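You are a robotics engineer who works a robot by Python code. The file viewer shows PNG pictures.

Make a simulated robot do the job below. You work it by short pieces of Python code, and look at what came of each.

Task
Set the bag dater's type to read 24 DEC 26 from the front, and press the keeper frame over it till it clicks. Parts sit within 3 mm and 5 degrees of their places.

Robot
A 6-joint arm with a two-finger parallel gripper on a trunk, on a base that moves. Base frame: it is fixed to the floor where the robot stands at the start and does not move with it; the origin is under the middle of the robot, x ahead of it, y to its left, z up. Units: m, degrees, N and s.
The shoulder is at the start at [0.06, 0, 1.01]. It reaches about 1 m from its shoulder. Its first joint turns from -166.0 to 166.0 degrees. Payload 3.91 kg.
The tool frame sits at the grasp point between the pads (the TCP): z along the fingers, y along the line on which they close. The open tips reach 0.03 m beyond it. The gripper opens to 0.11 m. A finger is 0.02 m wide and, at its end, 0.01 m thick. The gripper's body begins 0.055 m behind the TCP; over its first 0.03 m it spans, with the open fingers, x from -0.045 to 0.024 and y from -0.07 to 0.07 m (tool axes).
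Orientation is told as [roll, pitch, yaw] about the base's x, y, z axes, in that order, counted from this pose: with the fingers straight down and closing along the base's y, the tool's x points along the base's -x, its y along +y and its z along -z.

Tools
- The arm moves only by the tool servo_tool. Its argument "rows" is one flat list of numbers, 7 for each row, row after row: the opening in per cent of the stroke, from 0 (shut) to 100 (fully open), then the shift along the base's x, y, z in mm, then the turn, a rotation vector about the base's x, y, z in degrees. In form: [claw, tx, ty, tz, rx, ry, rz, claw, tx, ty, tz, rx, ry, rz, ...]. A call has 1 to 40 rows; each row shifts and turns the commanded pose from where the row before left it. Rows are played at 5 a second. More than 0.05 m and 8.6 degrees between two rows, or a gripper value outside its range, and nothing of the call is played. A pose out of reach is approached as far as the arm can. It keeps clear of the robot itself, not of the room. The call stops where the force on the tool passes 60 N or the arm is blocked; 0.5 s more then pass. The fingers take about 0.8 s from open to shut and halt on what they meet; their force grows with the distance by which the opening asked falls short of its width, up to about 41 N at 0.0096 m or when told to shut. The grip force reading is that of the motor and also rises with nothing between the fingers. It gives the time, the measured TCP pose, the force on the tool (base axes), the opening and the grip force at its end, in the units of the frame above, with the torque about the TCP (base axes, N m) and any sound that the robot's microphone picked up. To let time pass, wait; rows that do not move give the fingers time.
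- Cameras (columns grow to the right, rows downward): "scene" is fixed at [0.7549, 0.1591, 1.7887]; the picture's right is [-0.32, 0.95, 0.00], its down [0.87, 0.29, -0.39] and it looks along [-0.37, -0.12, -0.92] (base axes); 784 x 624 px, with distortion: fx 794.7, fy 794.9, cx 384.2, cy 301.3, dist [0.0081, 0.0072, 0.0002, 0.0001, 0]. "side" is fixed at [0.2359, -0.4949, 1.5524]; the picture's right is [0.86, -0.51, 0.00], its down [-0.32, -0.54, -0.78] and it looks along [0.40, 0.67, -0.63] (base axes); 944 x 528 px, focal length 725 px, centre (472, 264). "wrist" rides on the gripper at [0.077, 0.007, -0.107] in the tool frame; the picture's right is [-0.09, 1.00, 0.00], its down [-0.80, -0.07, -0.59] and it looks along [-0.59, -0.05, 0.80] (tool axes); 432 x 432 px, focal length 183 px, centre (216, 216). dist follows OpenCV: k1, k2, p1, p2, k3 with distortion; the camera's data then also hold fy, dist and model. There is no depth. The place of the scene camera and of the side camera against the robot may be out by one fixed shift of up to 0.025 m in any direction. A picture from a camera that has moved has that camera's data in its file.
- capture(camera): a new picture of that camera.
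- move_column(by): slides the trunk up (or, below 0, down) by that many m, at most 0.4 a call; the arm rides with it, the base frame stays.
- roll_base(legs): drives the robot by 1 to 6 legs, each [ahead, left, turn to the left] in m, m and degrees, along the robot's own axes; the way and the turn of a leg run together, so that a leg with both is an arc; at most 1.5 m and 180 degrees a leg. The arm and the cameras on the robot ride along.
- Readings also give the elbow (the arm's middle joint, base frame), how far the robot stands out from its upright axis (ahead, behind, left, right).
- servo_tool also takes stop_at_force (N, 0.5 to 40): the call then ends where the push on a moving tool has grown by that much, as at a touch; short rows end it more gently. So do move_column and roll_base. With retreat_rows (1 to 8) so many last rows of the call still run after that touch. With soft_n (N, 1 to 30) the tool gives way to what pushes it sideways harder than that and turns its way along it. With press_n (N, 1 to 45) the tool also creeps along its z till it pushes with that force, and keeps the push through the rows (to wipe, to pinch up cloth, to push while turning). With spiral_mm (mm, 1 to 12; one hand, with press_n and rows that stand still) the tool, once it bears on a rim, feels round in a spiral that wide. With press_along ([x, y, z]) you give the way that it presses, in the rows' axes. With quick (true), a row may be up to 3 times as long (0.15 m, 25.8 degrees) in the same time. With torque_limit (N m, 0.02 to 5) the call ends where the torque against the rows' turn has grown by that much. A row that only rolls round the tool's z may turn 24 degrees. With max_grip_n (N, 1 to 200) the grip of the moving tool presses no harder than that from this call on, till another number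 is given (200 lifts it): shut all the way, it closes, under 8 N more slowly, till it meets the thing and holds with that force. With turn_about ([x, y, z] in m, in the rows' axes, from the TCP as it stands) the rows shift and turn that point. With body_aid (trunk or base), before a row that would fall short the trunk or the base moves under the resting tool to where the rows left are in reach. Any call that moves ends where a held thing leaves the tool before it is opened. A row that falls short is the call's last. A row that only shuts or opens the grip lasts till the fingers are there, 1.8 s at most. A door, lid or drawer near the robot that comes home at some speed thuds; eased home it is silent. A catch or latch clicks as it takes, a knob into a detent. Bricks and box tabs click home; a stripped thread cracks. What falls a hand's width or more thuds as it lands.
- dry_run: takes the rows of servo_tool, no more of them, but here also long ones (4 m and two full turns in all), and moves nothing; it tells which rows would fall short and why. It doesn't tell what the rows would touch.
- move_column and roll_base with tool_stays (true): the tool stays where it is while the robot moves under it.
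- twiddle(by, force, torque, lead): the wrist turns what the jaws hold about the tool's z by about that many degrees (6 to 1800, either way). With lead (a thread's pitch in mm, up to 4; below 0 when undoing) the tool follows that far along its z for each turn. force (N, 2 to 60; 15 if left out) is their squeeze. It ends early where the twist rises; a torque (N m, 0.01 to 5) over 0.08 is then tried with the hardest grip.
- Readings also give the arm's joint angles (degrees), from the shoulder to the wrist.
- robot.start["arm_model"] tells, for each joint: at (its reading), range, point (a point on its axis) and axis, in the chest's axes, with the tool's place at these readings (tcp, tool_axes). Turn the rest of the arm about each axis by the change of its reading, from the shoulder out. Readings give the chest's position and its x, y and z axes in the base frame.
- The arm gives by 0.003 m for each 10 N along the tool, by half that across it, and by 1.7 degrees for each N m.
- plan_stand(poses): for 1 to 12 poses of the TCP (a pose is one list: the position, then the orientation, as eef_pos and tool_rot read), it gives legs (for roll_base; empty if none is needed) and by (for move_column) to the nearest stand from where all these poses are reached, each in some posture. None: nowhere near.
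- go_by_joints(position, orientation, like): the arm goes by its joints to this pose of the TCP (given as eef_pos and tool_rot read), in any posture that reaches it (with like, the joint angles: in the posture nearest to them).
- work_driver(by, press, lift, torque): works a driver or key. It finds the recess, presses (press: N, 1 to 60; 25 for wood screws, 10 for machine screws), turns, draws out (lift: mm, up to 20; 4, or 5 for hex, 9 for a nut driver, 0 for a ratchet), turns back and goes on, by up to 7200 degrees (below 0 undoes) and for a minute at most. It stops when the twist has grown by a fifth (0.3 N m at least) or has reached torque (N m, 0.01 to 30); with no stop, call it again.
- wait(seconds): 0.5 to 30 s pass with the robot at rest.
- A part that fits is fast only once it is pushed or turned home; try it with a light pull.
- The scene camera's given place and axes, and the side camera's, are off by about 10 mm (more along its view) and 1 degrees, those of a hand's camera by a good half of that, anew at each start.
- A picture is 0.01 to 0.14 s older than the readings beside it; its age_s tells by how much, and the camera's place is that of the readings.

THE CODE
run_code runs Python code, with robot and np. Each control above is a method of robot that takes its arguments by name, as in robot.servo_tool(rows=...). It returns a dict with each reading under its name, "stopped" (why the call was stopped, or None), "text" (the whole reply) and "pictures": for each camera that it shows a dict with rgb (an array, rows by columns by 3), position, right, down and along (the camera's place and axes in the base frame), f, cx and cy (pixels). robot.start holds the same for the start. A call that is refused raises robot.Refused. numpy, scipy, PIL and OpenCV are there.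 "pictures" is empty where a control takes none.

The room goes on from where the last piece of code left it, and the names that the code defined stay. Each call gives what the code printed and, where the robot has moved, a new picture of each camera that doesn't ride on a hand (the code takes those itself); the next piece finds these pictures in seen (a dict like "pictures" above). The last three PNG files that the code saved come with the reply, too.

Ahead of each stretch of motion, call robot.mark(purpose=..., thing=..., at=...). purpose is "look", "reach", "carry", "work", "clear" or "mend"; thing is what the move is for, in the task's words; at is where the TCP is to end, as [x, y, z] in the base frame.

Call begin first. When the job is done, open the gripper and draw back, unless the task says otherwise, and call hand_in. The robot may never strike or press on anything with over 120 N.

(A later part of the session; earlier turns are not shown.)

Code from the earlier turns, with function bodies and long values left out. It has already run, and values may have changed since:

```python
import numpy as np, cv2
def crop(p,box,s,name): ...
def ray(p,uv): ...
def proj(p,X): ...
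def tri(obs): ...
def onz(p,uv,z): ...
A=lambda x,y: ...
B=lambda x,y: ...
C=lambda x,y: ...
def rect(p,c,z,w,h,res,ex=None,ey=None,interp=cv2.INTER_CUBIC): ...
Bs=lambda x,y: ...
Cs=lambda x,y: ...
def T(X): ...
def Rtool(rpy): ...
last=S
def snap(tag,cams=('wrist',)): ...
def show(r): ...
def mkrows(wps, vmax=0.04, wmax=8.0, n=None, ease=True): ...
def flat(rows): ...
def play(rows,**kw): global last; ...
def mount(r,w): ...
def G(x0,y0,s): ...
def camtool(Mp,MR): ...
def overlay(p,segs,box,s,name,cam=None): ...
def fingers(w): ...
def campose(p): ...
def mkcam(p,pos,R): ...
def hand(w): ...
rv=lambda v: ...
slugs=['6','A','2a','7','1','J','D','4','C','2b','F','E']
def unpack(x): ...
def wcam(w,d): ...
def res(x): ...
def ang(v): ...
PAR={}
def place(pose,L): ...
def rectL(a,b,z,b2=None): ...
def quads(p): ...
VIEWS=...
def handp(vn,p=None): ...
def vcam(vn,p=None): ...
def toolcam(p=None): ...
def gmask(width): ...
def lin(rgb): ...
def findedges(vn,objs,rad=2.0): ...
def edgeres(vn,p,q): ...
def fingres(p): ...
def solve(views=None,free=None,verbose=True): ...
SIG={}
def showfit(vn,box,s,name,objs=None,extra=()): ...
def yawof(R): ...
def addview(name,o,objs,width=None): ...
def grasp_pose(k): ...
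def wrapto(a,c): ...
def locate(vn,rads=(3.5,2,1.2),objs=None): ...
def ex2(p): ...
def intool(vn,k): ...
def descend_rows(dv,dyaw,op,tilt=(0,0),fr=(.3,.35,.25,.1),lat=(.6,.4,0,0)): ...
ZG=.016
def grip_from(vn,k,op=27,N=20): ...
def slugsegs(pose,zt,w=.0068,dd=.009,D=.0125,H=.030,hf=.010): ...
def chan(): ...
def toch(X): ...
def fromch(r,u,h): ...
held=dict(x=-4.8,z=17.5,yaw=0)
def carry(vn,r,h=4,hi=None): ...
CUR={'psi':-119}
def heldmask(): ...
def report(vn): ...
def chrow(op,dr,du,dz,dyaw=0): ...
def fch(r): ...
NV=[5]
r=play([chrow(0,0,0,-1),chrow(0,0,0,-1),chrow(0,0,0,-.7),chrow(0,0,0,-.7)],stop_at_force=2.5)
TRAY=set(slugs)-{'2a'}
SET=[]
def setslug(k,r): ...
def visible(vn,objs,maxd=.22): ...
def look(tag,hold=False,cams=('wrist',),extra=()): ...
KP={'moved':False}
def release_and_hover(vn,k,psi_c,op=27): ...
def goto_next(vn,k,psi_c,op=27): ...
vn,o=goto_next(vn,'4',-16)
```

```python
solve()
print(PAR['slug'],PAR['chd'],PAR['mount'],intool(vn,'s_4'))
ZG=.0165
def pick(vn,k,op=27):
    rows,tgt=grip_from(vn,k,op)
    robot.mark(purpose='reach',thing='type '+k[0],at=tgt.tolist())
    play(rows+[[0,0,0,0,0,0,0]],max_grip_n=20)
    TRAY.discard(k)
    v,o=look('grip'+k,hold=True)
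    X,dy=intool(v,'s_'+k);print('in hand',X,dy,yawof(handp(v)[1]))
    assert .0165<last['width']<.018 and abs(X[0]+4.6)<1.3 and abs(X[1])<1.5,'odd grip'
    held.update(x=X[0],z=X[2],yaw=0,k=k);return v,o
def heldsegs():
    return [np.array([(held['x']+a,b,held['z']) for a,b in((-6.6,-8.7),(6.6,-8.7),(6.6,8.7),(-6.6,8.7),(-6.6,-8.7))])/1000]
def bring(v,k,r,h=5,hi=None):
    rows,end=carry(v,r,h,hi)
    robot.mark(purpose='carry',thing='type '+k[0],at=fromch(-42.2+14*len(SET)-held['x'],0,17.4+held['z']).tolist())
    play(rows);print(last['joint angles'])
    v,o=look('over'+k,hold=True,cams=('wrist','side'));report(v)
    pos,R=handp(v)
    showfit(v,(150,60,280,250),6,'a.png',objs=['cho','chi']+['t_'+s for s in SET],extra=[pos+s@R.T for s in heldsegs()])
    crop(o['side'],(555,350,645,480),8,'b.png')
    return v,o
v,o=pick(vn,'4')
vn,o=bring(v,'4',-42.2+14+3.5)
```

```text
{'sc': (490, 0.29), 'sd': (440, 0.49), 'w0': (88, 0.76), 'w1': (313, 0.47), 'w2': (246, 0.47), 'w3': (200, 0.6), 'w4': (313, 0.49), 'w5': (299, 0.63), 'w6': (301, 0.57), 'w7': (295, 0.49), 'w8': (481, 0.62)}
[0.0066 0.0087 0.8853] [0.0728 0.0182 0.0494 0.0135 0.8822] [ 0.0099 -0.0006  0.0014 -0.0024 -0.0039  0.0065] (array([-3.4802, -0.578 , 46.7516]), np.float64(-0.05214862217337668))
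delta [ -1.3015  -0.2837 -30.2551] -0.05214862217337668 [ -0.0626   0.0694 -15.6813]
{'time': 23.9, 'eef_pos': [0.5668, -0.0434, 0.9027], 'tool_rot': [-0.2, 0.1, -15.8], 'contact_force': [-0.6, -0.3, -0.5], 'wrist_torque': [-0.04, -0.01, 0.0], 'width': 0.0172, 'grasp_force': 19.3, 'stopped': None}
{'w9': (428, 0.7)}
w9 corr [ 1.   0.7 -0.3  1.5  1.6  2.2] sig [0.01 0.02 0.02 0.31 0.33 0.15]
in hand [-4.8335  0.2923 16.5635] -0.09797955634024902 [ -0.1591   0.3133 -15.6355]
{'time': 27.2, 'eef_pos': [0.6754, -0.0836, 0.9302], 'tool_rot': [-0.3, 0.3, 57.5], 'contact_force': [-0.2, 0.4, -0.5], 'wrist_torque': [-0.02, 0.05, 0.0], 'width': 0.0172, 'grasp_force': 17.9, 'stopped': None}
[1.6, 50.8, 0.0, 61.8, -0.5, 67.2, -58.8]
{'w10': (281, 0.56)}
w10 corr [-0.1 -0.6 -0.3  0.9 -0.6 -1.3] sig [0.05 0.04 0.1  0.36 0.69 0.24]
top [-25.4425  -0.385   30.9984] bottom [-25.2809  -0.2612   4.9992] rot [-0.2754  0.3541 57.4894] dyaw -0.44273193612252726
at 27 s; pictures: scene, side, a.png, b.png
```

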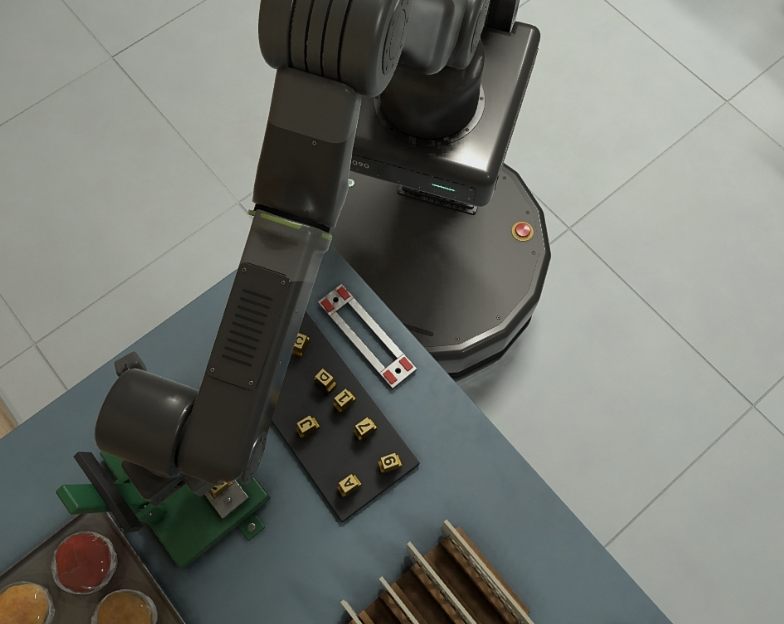

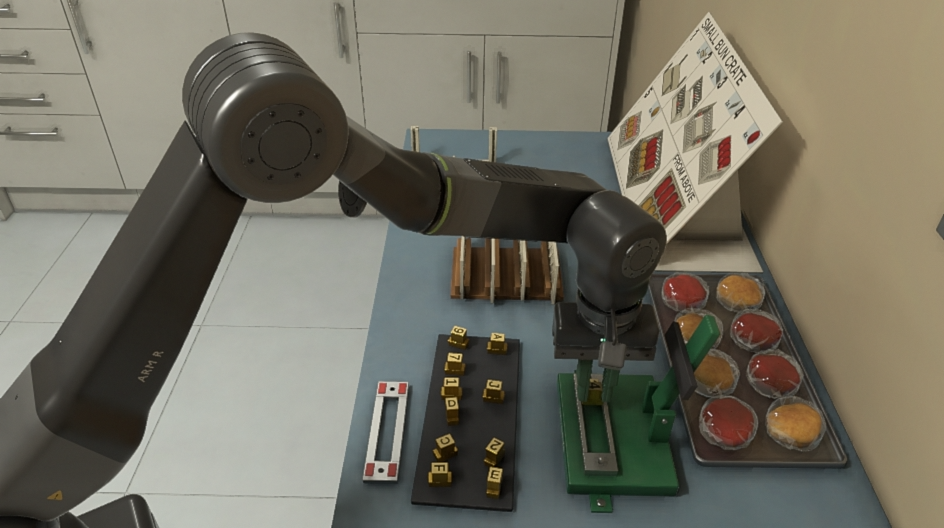

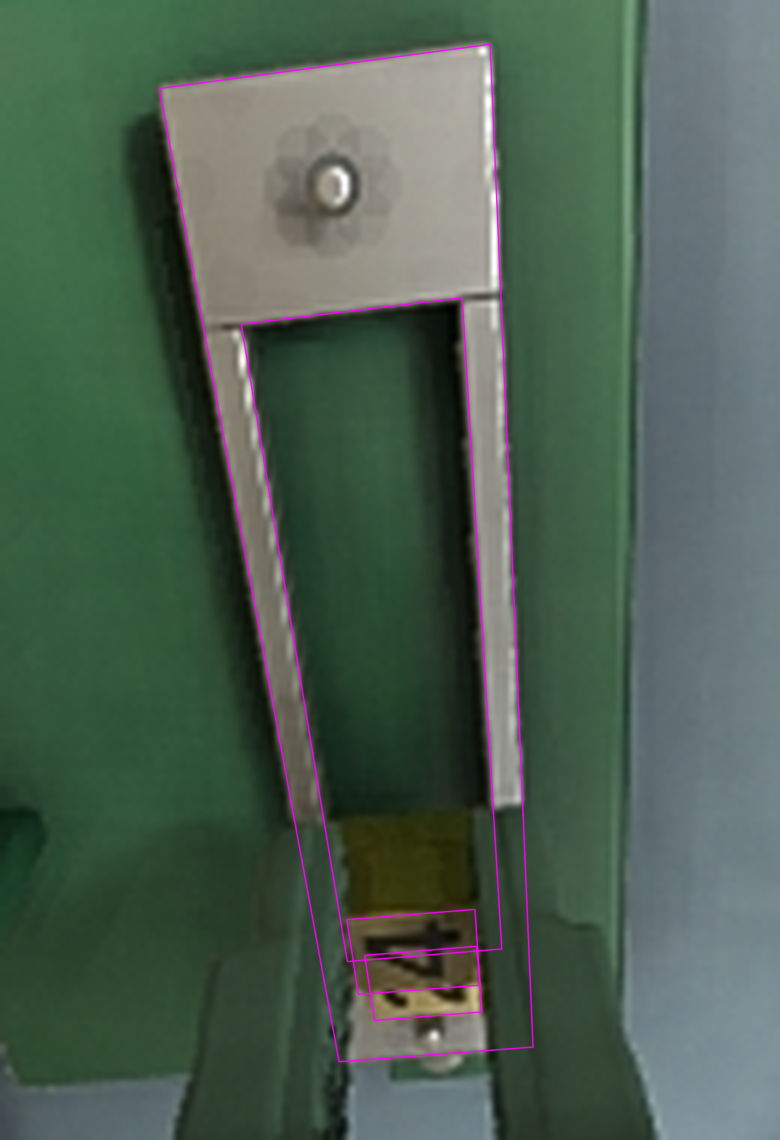

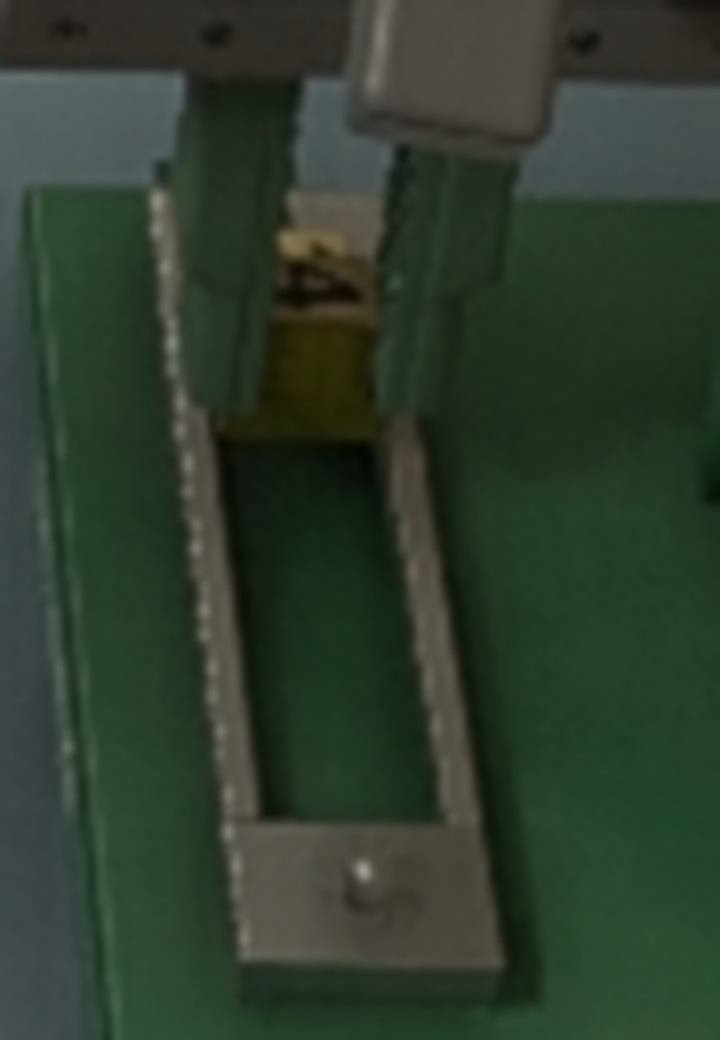

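```python
def insert(vn,r_touch,gap=1.5,over=1.3):
    b,dy=report(vn)
    dr=r_touch+gap-b[0];du=-b[1]-.3;dz=-8.0-b[2]
    rows=[chrow(0,dr*.6,du,-2,-dy*.5),chrow(0,dr*.4,0,-2),chrow(0,0,0,(dz+4)*.3),chrow(0,0,0,(dz+4)*.4),chrow(0,0,0,(dz+4)*.3)]
    s=gap+over
    rows+=[chrow(0,-s*f,0,0) for f in(.35,.25,.2,.2)]
    r=play(rows,stop_at_force=2.5);print('F',fch(r))
    v,o=look('set'+held['k'],hold=True,cams=('wrist','side'));b,dy=report(v)
    pos,R=handp(v)
    showfit(v,(170,150,260,250),10,'a.png',objs=['cho','chi']+['t_'+s for s in SET],extra=[pos+s@R.T for s in heldsegs()])
    crop(o['side'],(555,350,645,480),8,'b.png')
    return v,o,b
vn,o,b=insert(vn,-28.2)
```

```text
top [-25.4425  -0.385   30.9984] bottom [-25.2809  -0.2612   4.9992] rot [-0.2754  0.3541 57.4894] dyaw -0.44273193612252726
{'time': 29.2, 'eef_pos': [0.6775, -0.0815, 0.9164], 'tool_rot': [-0.3, 0.4, 57.9], 'contact_force': [0.0, -0.5, 0.1], 'wrist_torque': [0.0, 0.0, 0.03], 'width': 0.0172, 'grasp_force': 18.9, 'stopped': None}
F [0.4 0.3 0.1]
{'w11': (217, 0.53)}
w11 corr [-0.2  0.1 -0.3 -1.2  0.1 -1. ] sig [0.04 0.03 0.1  0.33 0.79 0.24]
top [-28.8136  -0.3283  17.4232] bottom [-28.649   -0.2104  -8.576 ] rot [-0.26    0.3626 57.9307] dyaw -0.0014819531520515739
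at 29 s; pictures: scene, side, a.png, b.png
```

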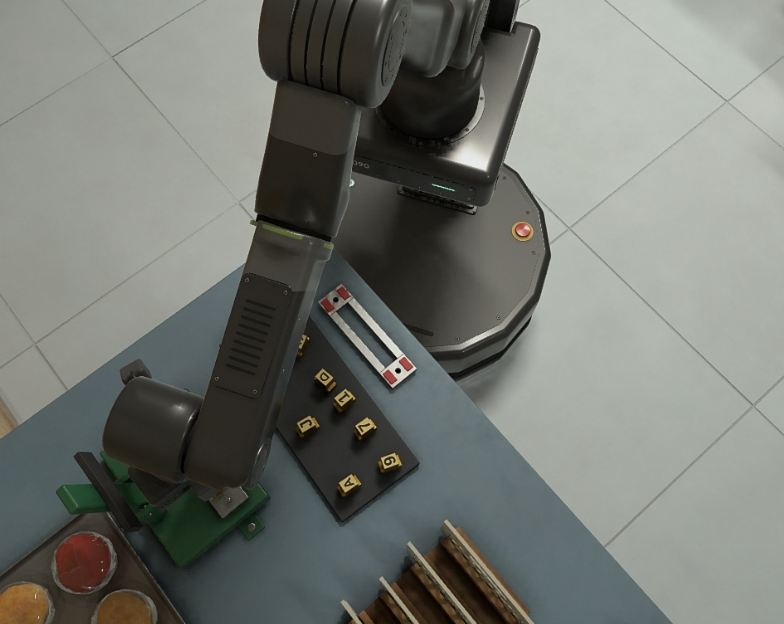

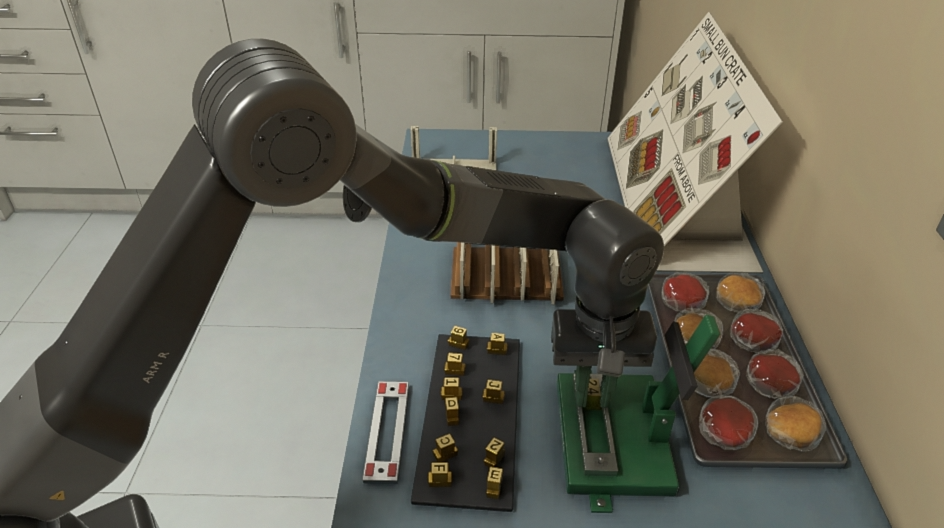

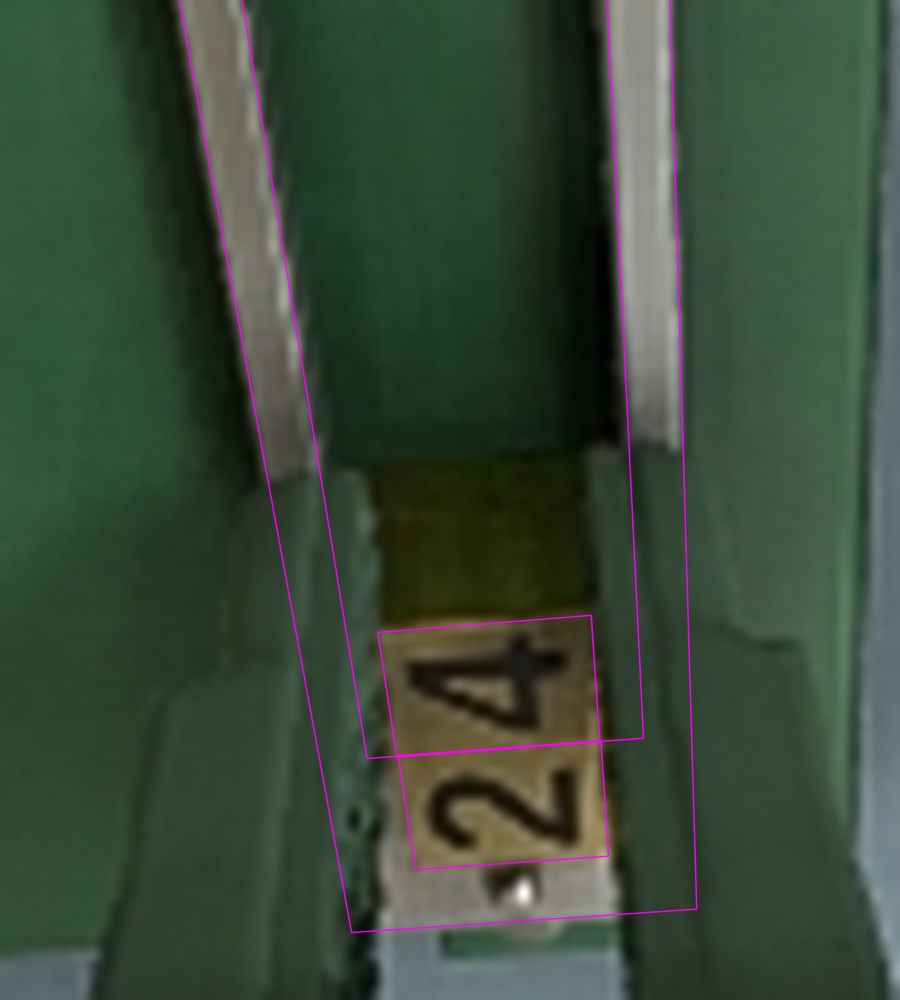

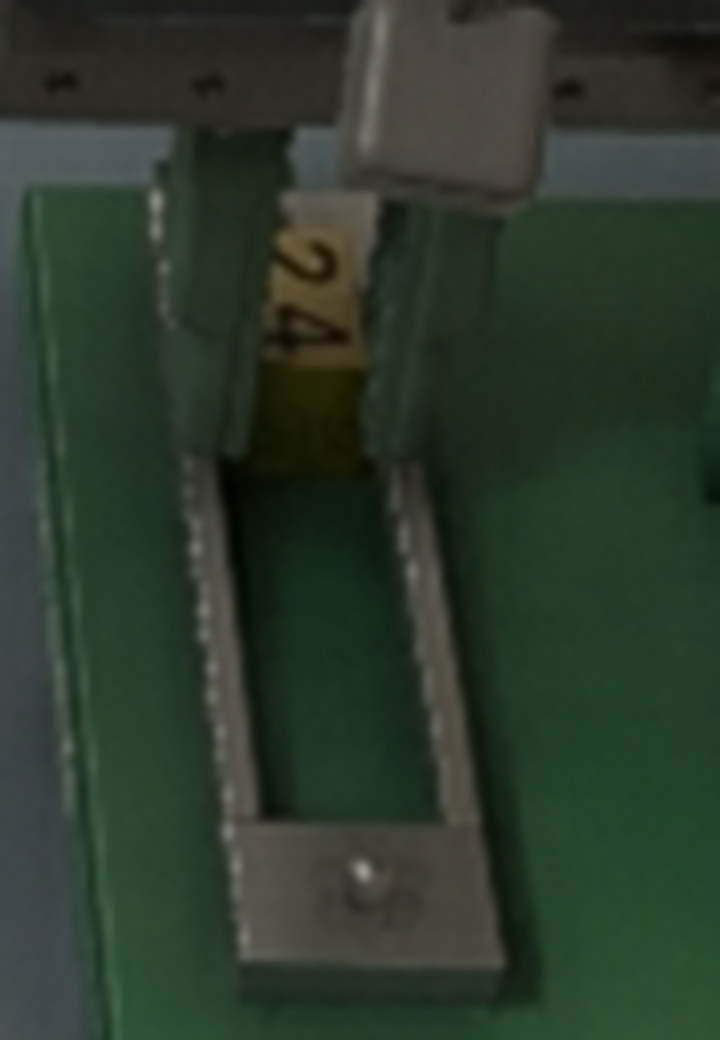

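```python
setslug('4',-28.5)
vn,o=goto_next(vn,'D',157)
showfit(vn,(40,20,400,280),3.6,'a.png',objs=VIEWS[vn]['objs']+['t_'+s for s in SET])
def showset(o):
    q=quads(PAR);sg=[np.r_[q['t_'+s],q['t_'+s][:1]] for s in SET]
    overlay(o['side'],sg,(560,360,640,480),9,'b.png',vcam('sd'));overlay(o['scene'],sg,(145,400,260,525),9,'c.png',vcam('sc'))
showset(o)
```

```text
{'time': 30.8, 'eef_pos': [0.6789, -0.0809, 0.9159], 'tool_rot': [-0.1, 0.1, 58.0], 'contact_force': [0.4, -0.8, 0.3], 'wrist_torque': [0.02, -0.01, 0.01], 'width': 0.0241, 'grasp_force': 0.0, 'stopped': None}
  >> mean force: [-0.16, -0.31, -0.12]
{'time': 34.5, 'eef_pos': [0.5325, 0.005, 0.9321], 'tool_rot': [0.1, 0.2, 157.1], 'contact_force': [0.4, -0.2, 0.1], 'wrist_torque': [0.01, 0.0, -0.03], 'width': 0.0272, 'grasp_force': 0.1, 'stopped': None}
[-8.4, 35.0, 0.0, 91.3, -0.1, 53.5, -148.6]
{'w12': (367, 0.69)}
w12 corr [ 0.8 -0.9  0.   1.1  2.   0.1] sig [0.03 0.03 0.02 0.43 0.48 0.18]
(array([-5.1249,  1.0139, 47.0336]), np.float64(-0.11825509022418146)) [ -0.0189   0.0234 157.1241]
at 34 s; pictures: scene, side, a.png, b.png, c.png
```

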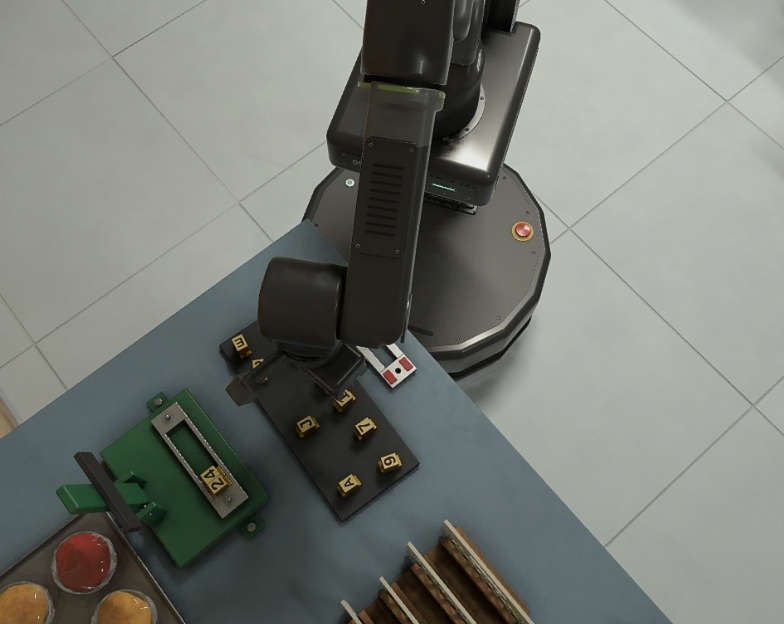

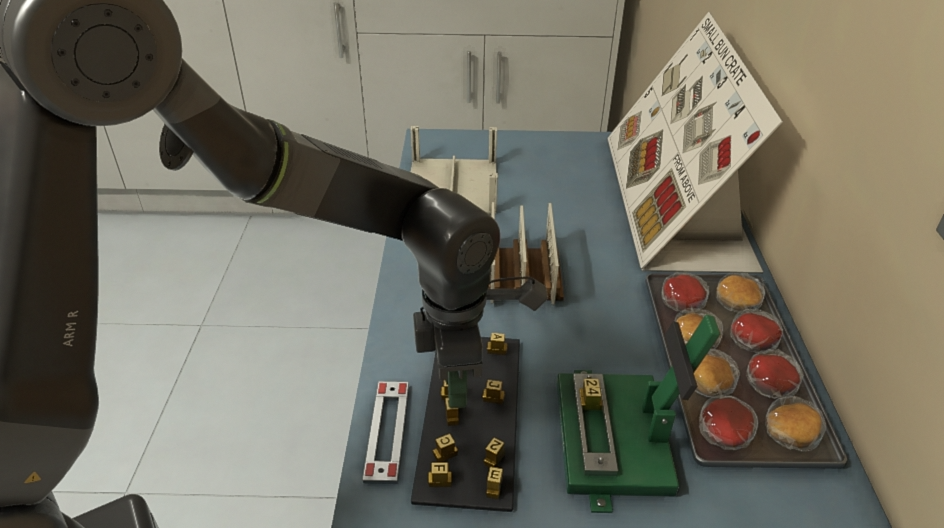

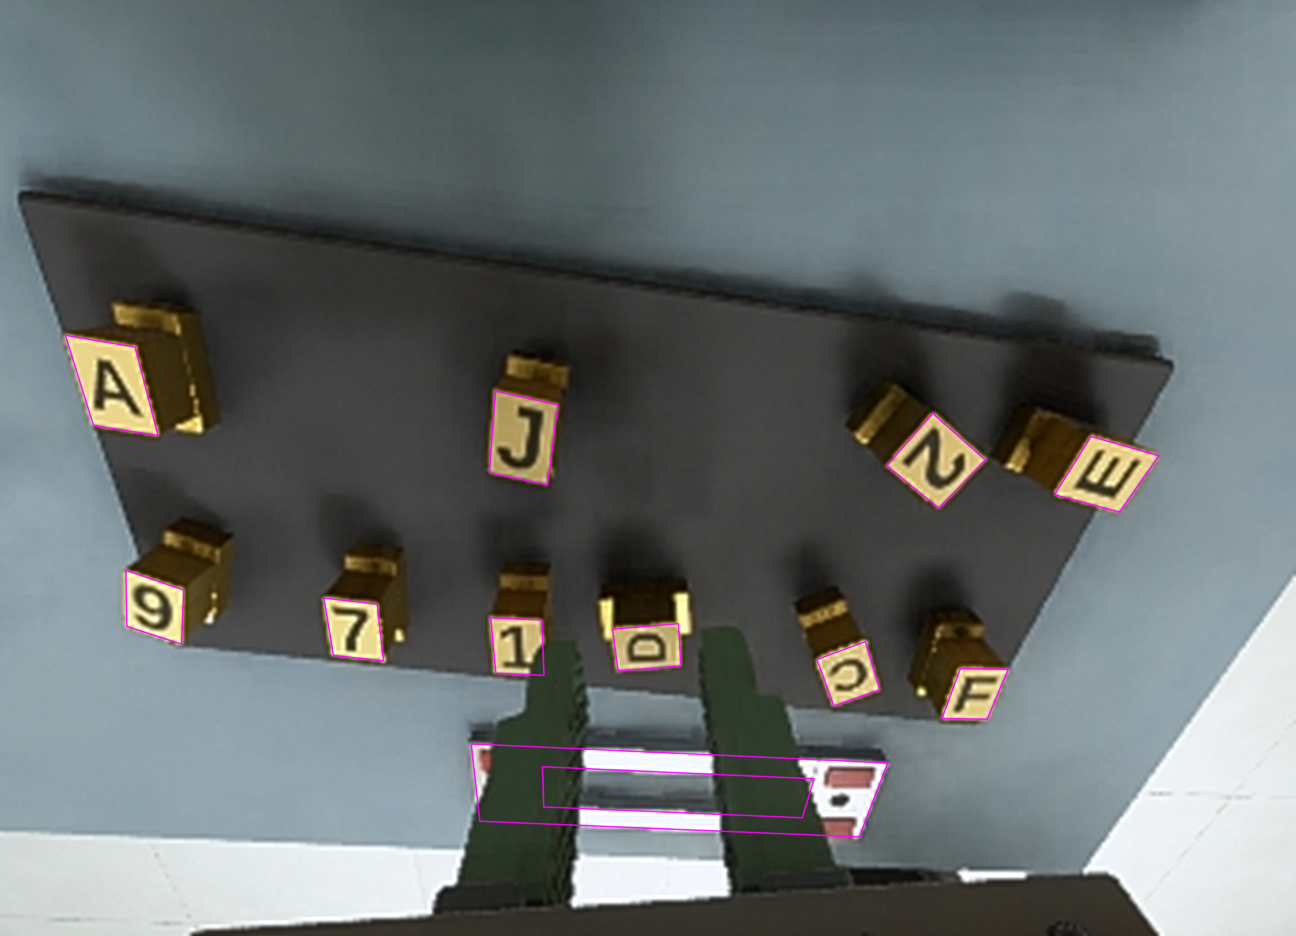

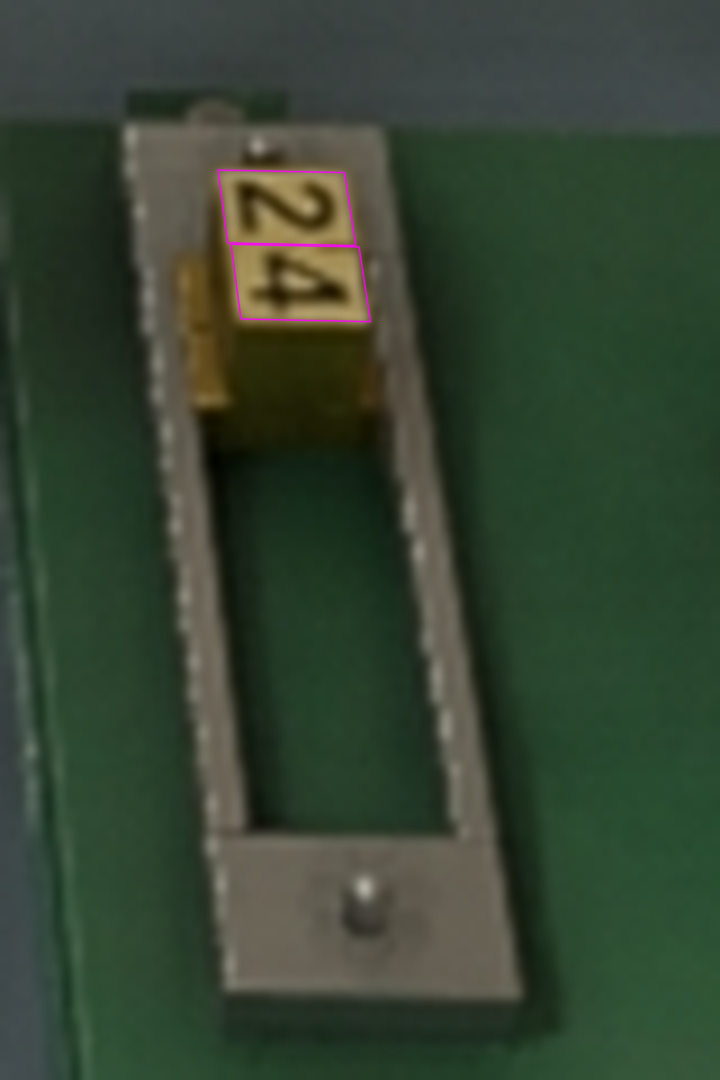

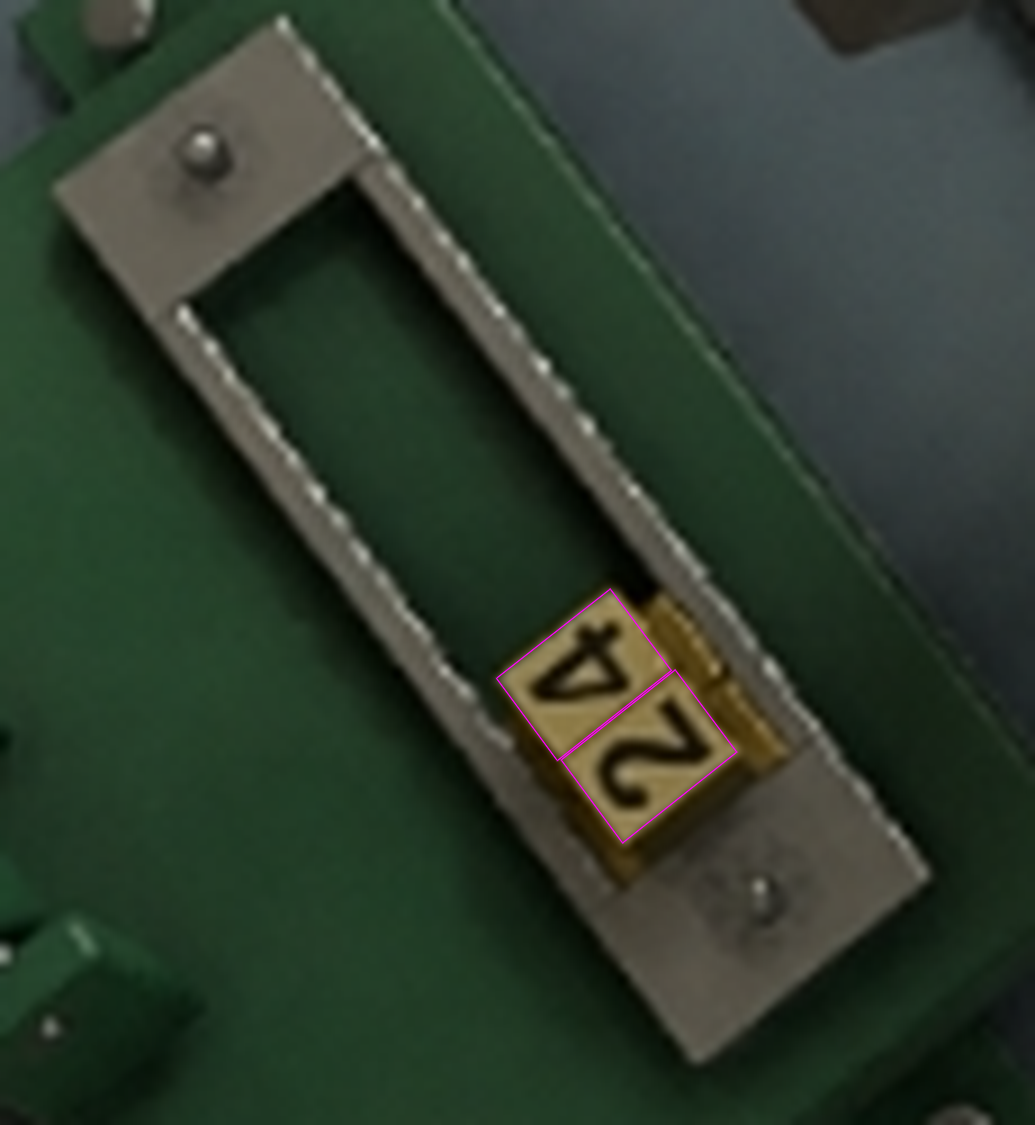

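```python
v,o=pick(vn,'D')
vn,o=bring(v,'D',-28.5+13.8+3.5)
```

```text
delta [ -0.8577  -0.732  -30.536 ] -0.11825509022418146 [ -0.0189   0.0234 157.1241]
{'time': 36.5, 'eef_pos': [0.5317, 0.0025, 0.901], 'tool_rot': [-0.2, 0.3, 157.0], 'contact_force': [0.6, 0.2, 0.5], 'wrist_torque': [0.01, 0.02, 0.01], 'width': 0.0172, 'grasp_force': 18.9, 'stopped': None}
{'w13': (395, 0.69)}
w13 corr [ 1.5 -0.9 -0.7 -0.9  3.  -1.5] sig [0.02 0.02 0.02 0.3  0.36 0.15]
in hand [-4.9732 -0.6645 16.7059] -0.048036935765935596 [ -0.1695   0.1651 157.0539]
{'time': 40.4, 'eef_pos': [0.6671, -0.0952, 0.9295], 'tool_rot': [-0.4, 0.3, 57.9], 'contact_force': [0.1, 0.3, -0.8], 'wrist_torque': [0.0, 0.0, 0.0], 'width': 0.0172, 'grasp_force': 18.6, 'stopped': None}
[2.6, 50.1, 0.0, 63.3, -0.5, 66.3, -60.4]
{'w14': (215, 0.71)}
w14 corr [ 0.5  1.  -0.5 -1.2 -0.3 -0.1] sig [0.07 0.05 0.12 0.4  0.9  0.32]
top [-12.1914  -1.0166  30.8771] bottom [-12.0569  -0.8673   4.8779] rot [-0.3288  0.2968 58.0074] dyaw 0.07524637768858611
at 40 s; pictures: scene, side, a.png, b.png
```

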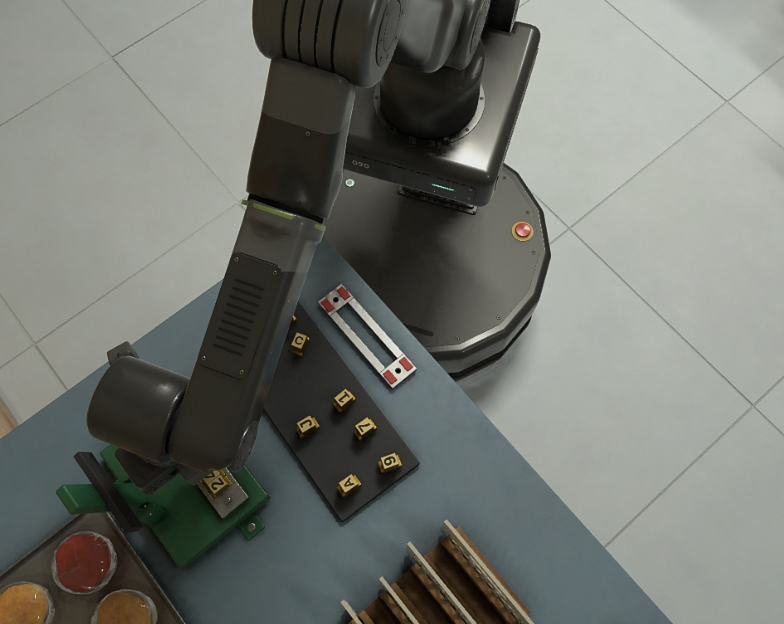

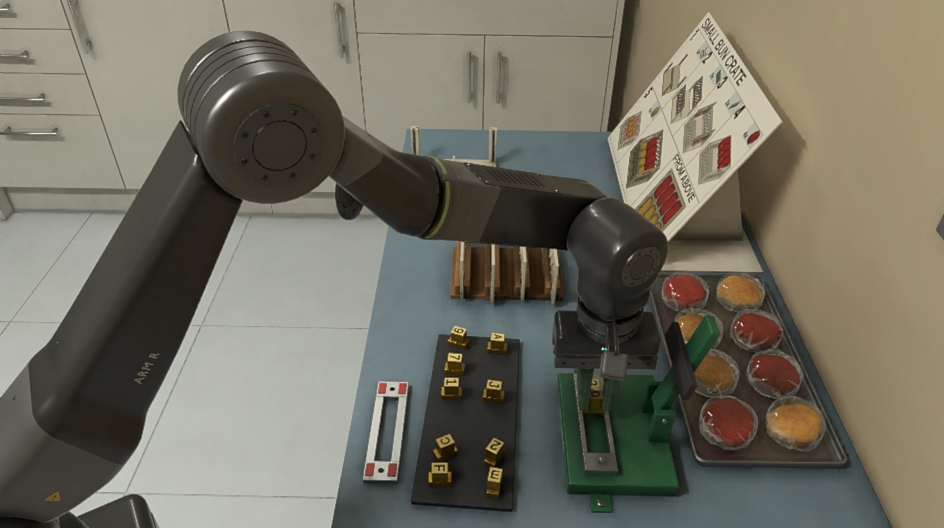

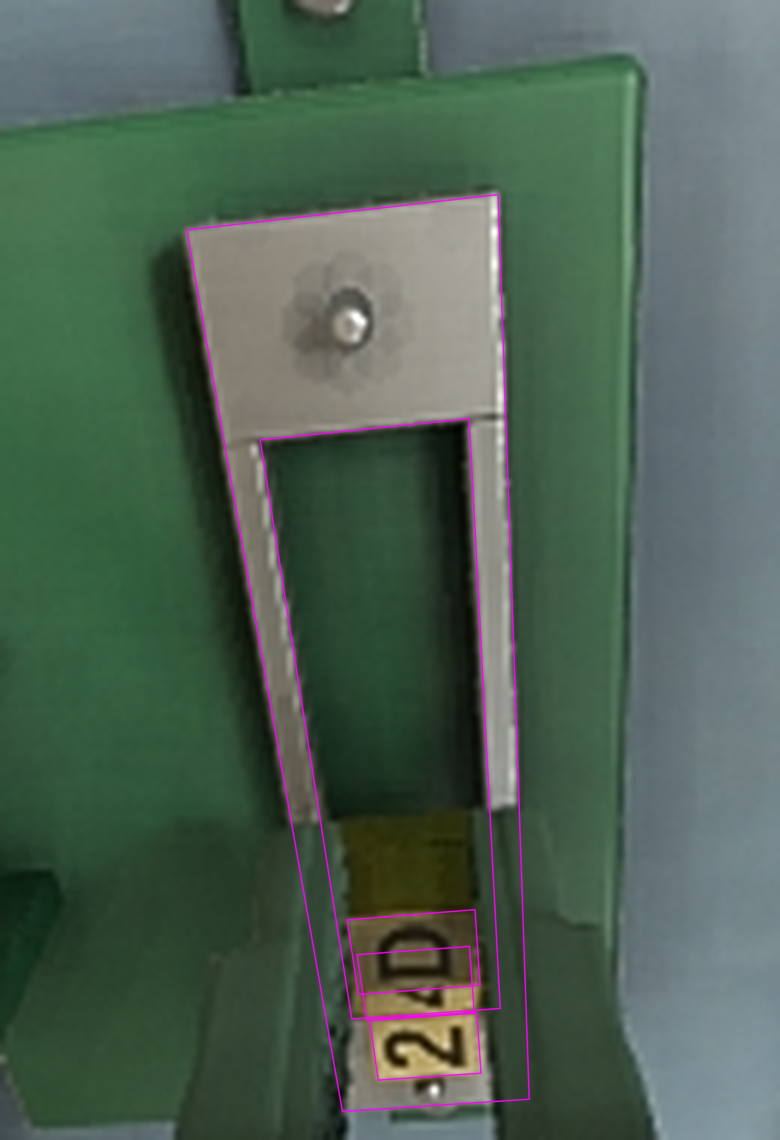

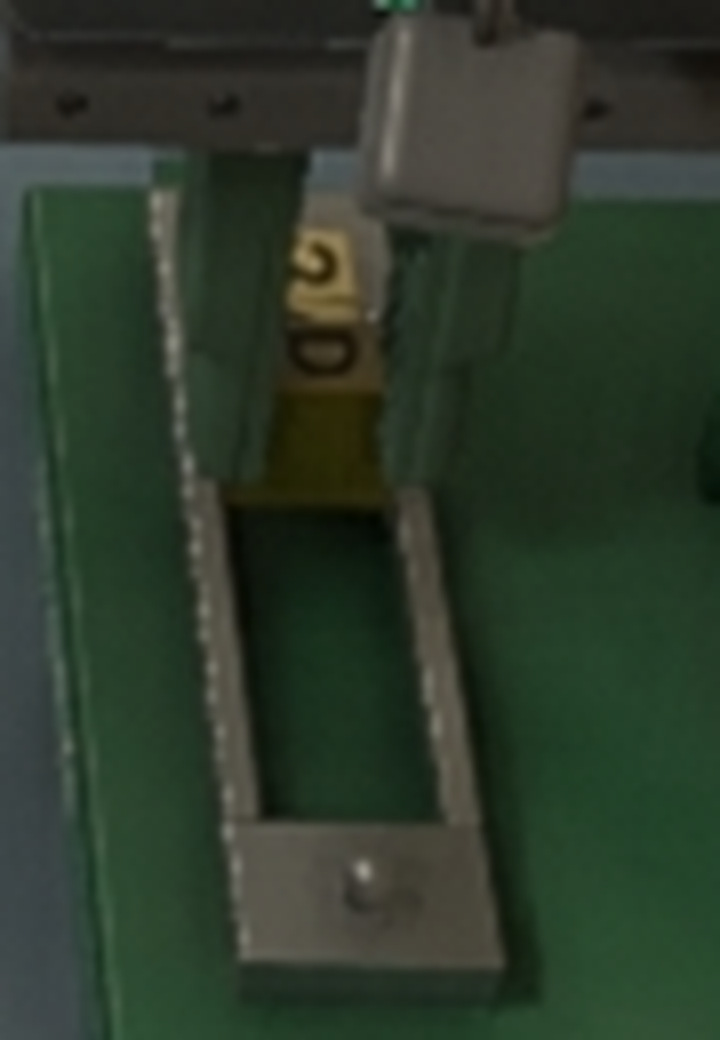

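```python
def insert(vn,r_touch,gap=1.5,over=1.3,ub=-.1):
    b,dy=report(vn)
    dr=r_touch+gap-b[0];du=-b[1]+ub;dz=-7.9-b[2]
    rows=[chrow(0,dr*.6,du,-1.5,-dy*.5),chrow(0,dr*.4,0,-2),chrow(0,0,0,(dz+3.5)*.3),chrow(0,0,0,(dz+3.5)*.4),chrow(0,0,0,(dz+3.5)*.3)]
    s=gap+over
    rows+=[chrow(0,-s*f,0,0) for f in(.35,.25,.2,.2)]
    r=play(rows,stop_at_force=2.5);print('F',fch(r))
    v,o=look('set'+held['k'],hold=True,cams=('wrist','side'));b,dy=report(v)
    pos,R=handp(v)
    showfit(v,(170,160,260,265),10,'a.png',objs=['cho','chi']+['t_'+s for s in SET],extra=[pos+s@R.T for s in heldsegs()])
    crop(o['side'],(555,350,645,480),8,'b.png')
    return v,o,b
vn,o,b=insert(vn,-14.9)
```

```text
top [-12.1914  -1.0166  30.8771] bottom [-12.0569  -0.8673   4.8779] rot [-0.3288  0.2968 58.0074] dyaw 0.07524637768858611
{'time': 42.6, 'eef_pos': [0.6695, -0.094, 0.9183], 'tool_rot': [-0.3, 0.4, 57.9], 'contact_force': [-0.5, -1.7, -0.2], 'wrist_torque': [-0.01, 0.06, 0.04], 'width': 0.0172, 'grasp_force': 19.1, 'stopped': None}
F [ 1.7  0.5 -0.2]
{'w15': (203, 0.53)}
w15 corr [-0.4  0.1 -0.6 -0.8  0.4  0.3] sig [0.05 0.04 0.1  0.36 0.78 0.3 ]
top [-15.1286   0.2631  18.3568] bottom [-14.9513   0.4015  -7.6422] rot [-0.3042  0.3914 58.0622] dyaw 0.1300660215596281
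at 43 s; pictures: scene, side, a.png, b.png
```

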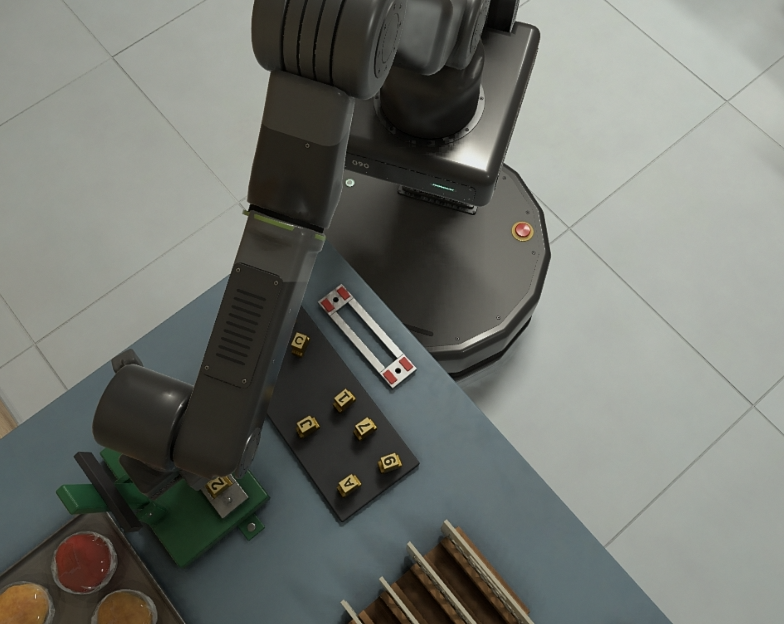

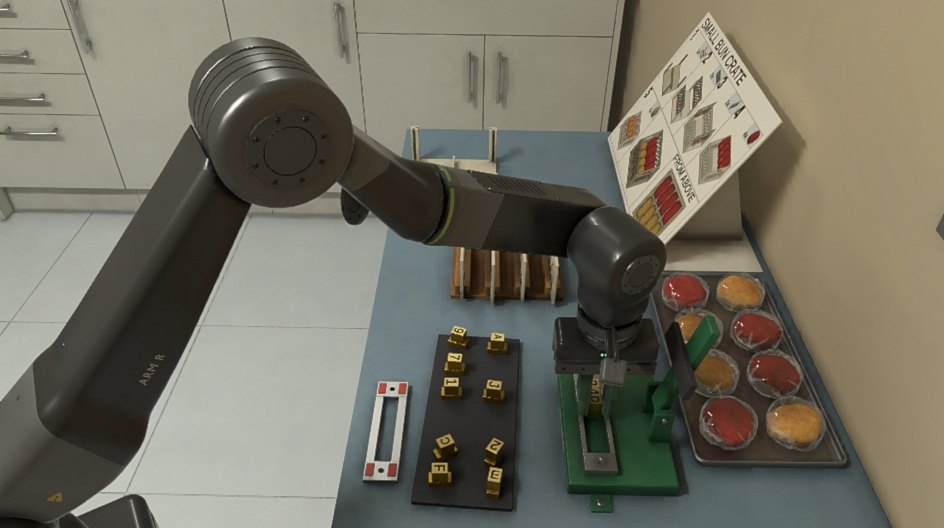

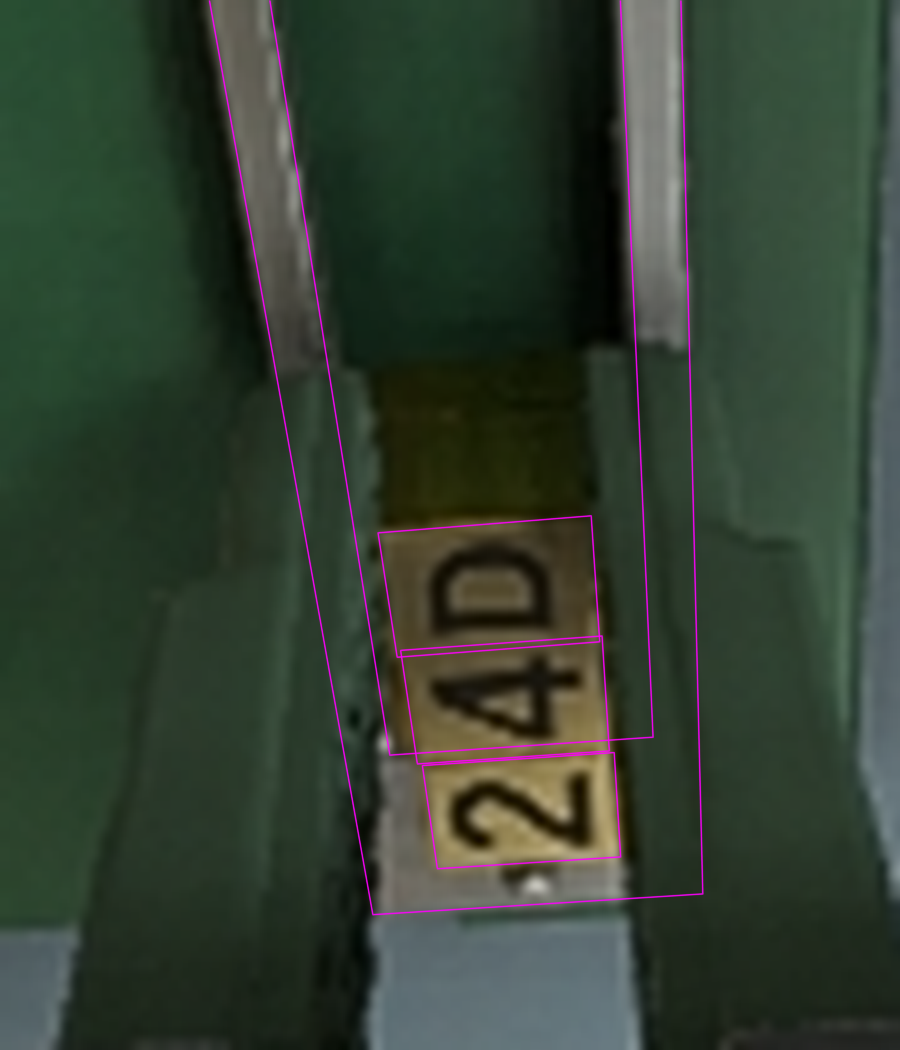

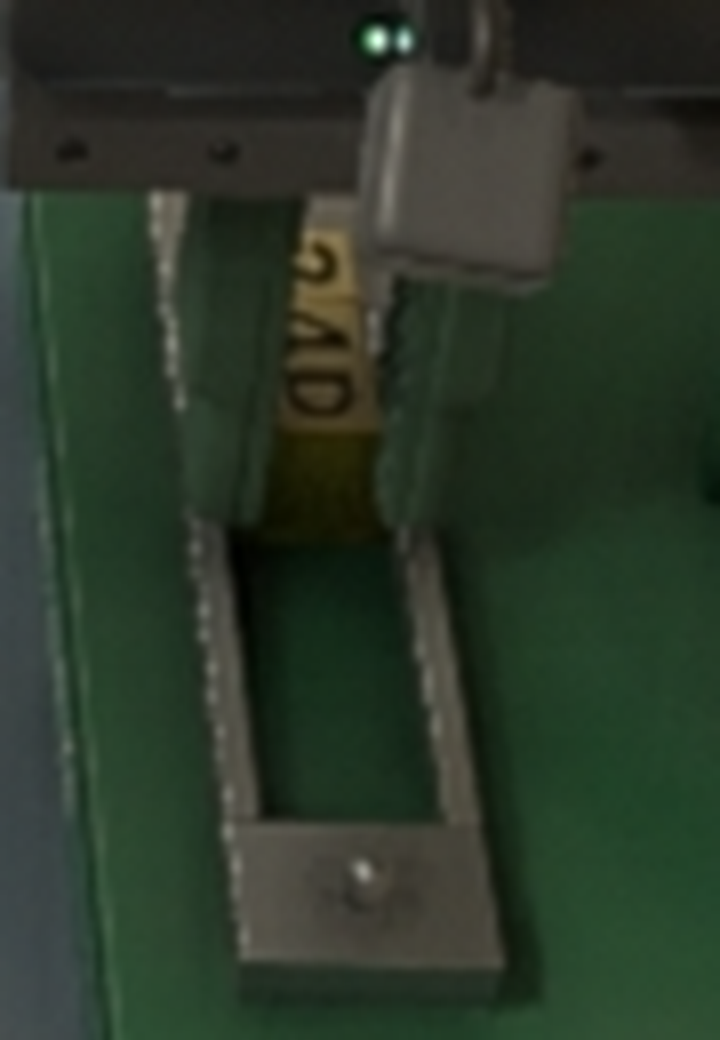

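```python
def goto_next(vn,k,psi_c,op=27,down=0):
    pos,R=handp(vn);ps=wrapto(yawof(R)[2],CUR['psi']);g,psi=grasp_pose(k);psi=wrapto(psi,psi_c)
    tgt=np.array([*g,PAR['slug'][2]+.029+.018]);pos=pos-[0,0,down/1000]
    robot.mark(purpose='clear',thing='type '+SET[-1][0],at=pos.tolist())
    play(([[0,0,0,-down,0,0,0]] if down>0 else [])+[[24/1.1,0,0,0,0,0,0]])
    a=pos+[0,0,.021];m=(a+tgt)/2;m[2]=a[2]+.008
    rows=[[24/1.1,0,0,7,0,0,0],[24/1.1,0,0,14,0,0,0]]+mkrows([(*a,ps,24),(*m,ps+(psi-ps)*.45,op),(*tgt,psi,op)],vmax=.028,wmax=8.3)
    robot.mark(purpose='reach',thing='type '+k[0],at=[*map(float,g),float(PAR['slug'][2]+ZG)])
    CUR['psi']=psi
    play(rows);print(last['joint angles'])
    vn,o=look('hov'+k,cams=('wrist','side','scene'));print(intool(vn,'s_'+k),yawof(handp(vn)[1]))
    showfit(vn,(40,20,400,280),3.6,'a.png',objs=VIEWS[vn]['objs']+['t_'+s for s in SET]);showset(o)
    return vn,o
setslug('D',-14.9)
print(grasp_pose('E'))
vn,o=goto_next(vn,'E',138,down=.7)
```

```text
(array([ 0.5224, -0.1122]), np.float64(-222.0844408963806))
{'time': 43.5, 'eef_pos': [0.6699, -0.0917, 0.9163], 'tool_rot': [-0.3, -0.1, 57.9], 'contact_force': [0.4, -0.8, -0.6], 'wrist_torque': [0.02, 0.03, 0.01], 'width': 0.0243, 'grasp_force': 0.1, 'stopped': None}
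{'time': 46.8, 'eef_pos': [0.5225, -0.1125, 0.9317], 'tool_rot': [-0.2, 0.1, 137.4], 'contact_force': [-0.1, 0.8, -0.6], 'wrist_torque': [-0.01, -0.01, 0.03], 'width': 0.0262, 'grasp_force': 0.0, 'stopped': None}
[5.8, 35.3, 0.0, 90.8, 0.0, 53.7, -143.2]
{'w16': (192, 0.7)}
w16 corr [ 1.   0.4  0.7 -1.3 -0.3  0.3] sig [0.06 0.04 0.06 0.41 0.67 0.3 ]
(array([-5.5679, -0.4184, 46.3682]), np.float64(0.37669205348430523)) [  0.0315   0.1061 137.5389]
at 47 s; pictures: scene, side, a.png, b.png, c.png
```

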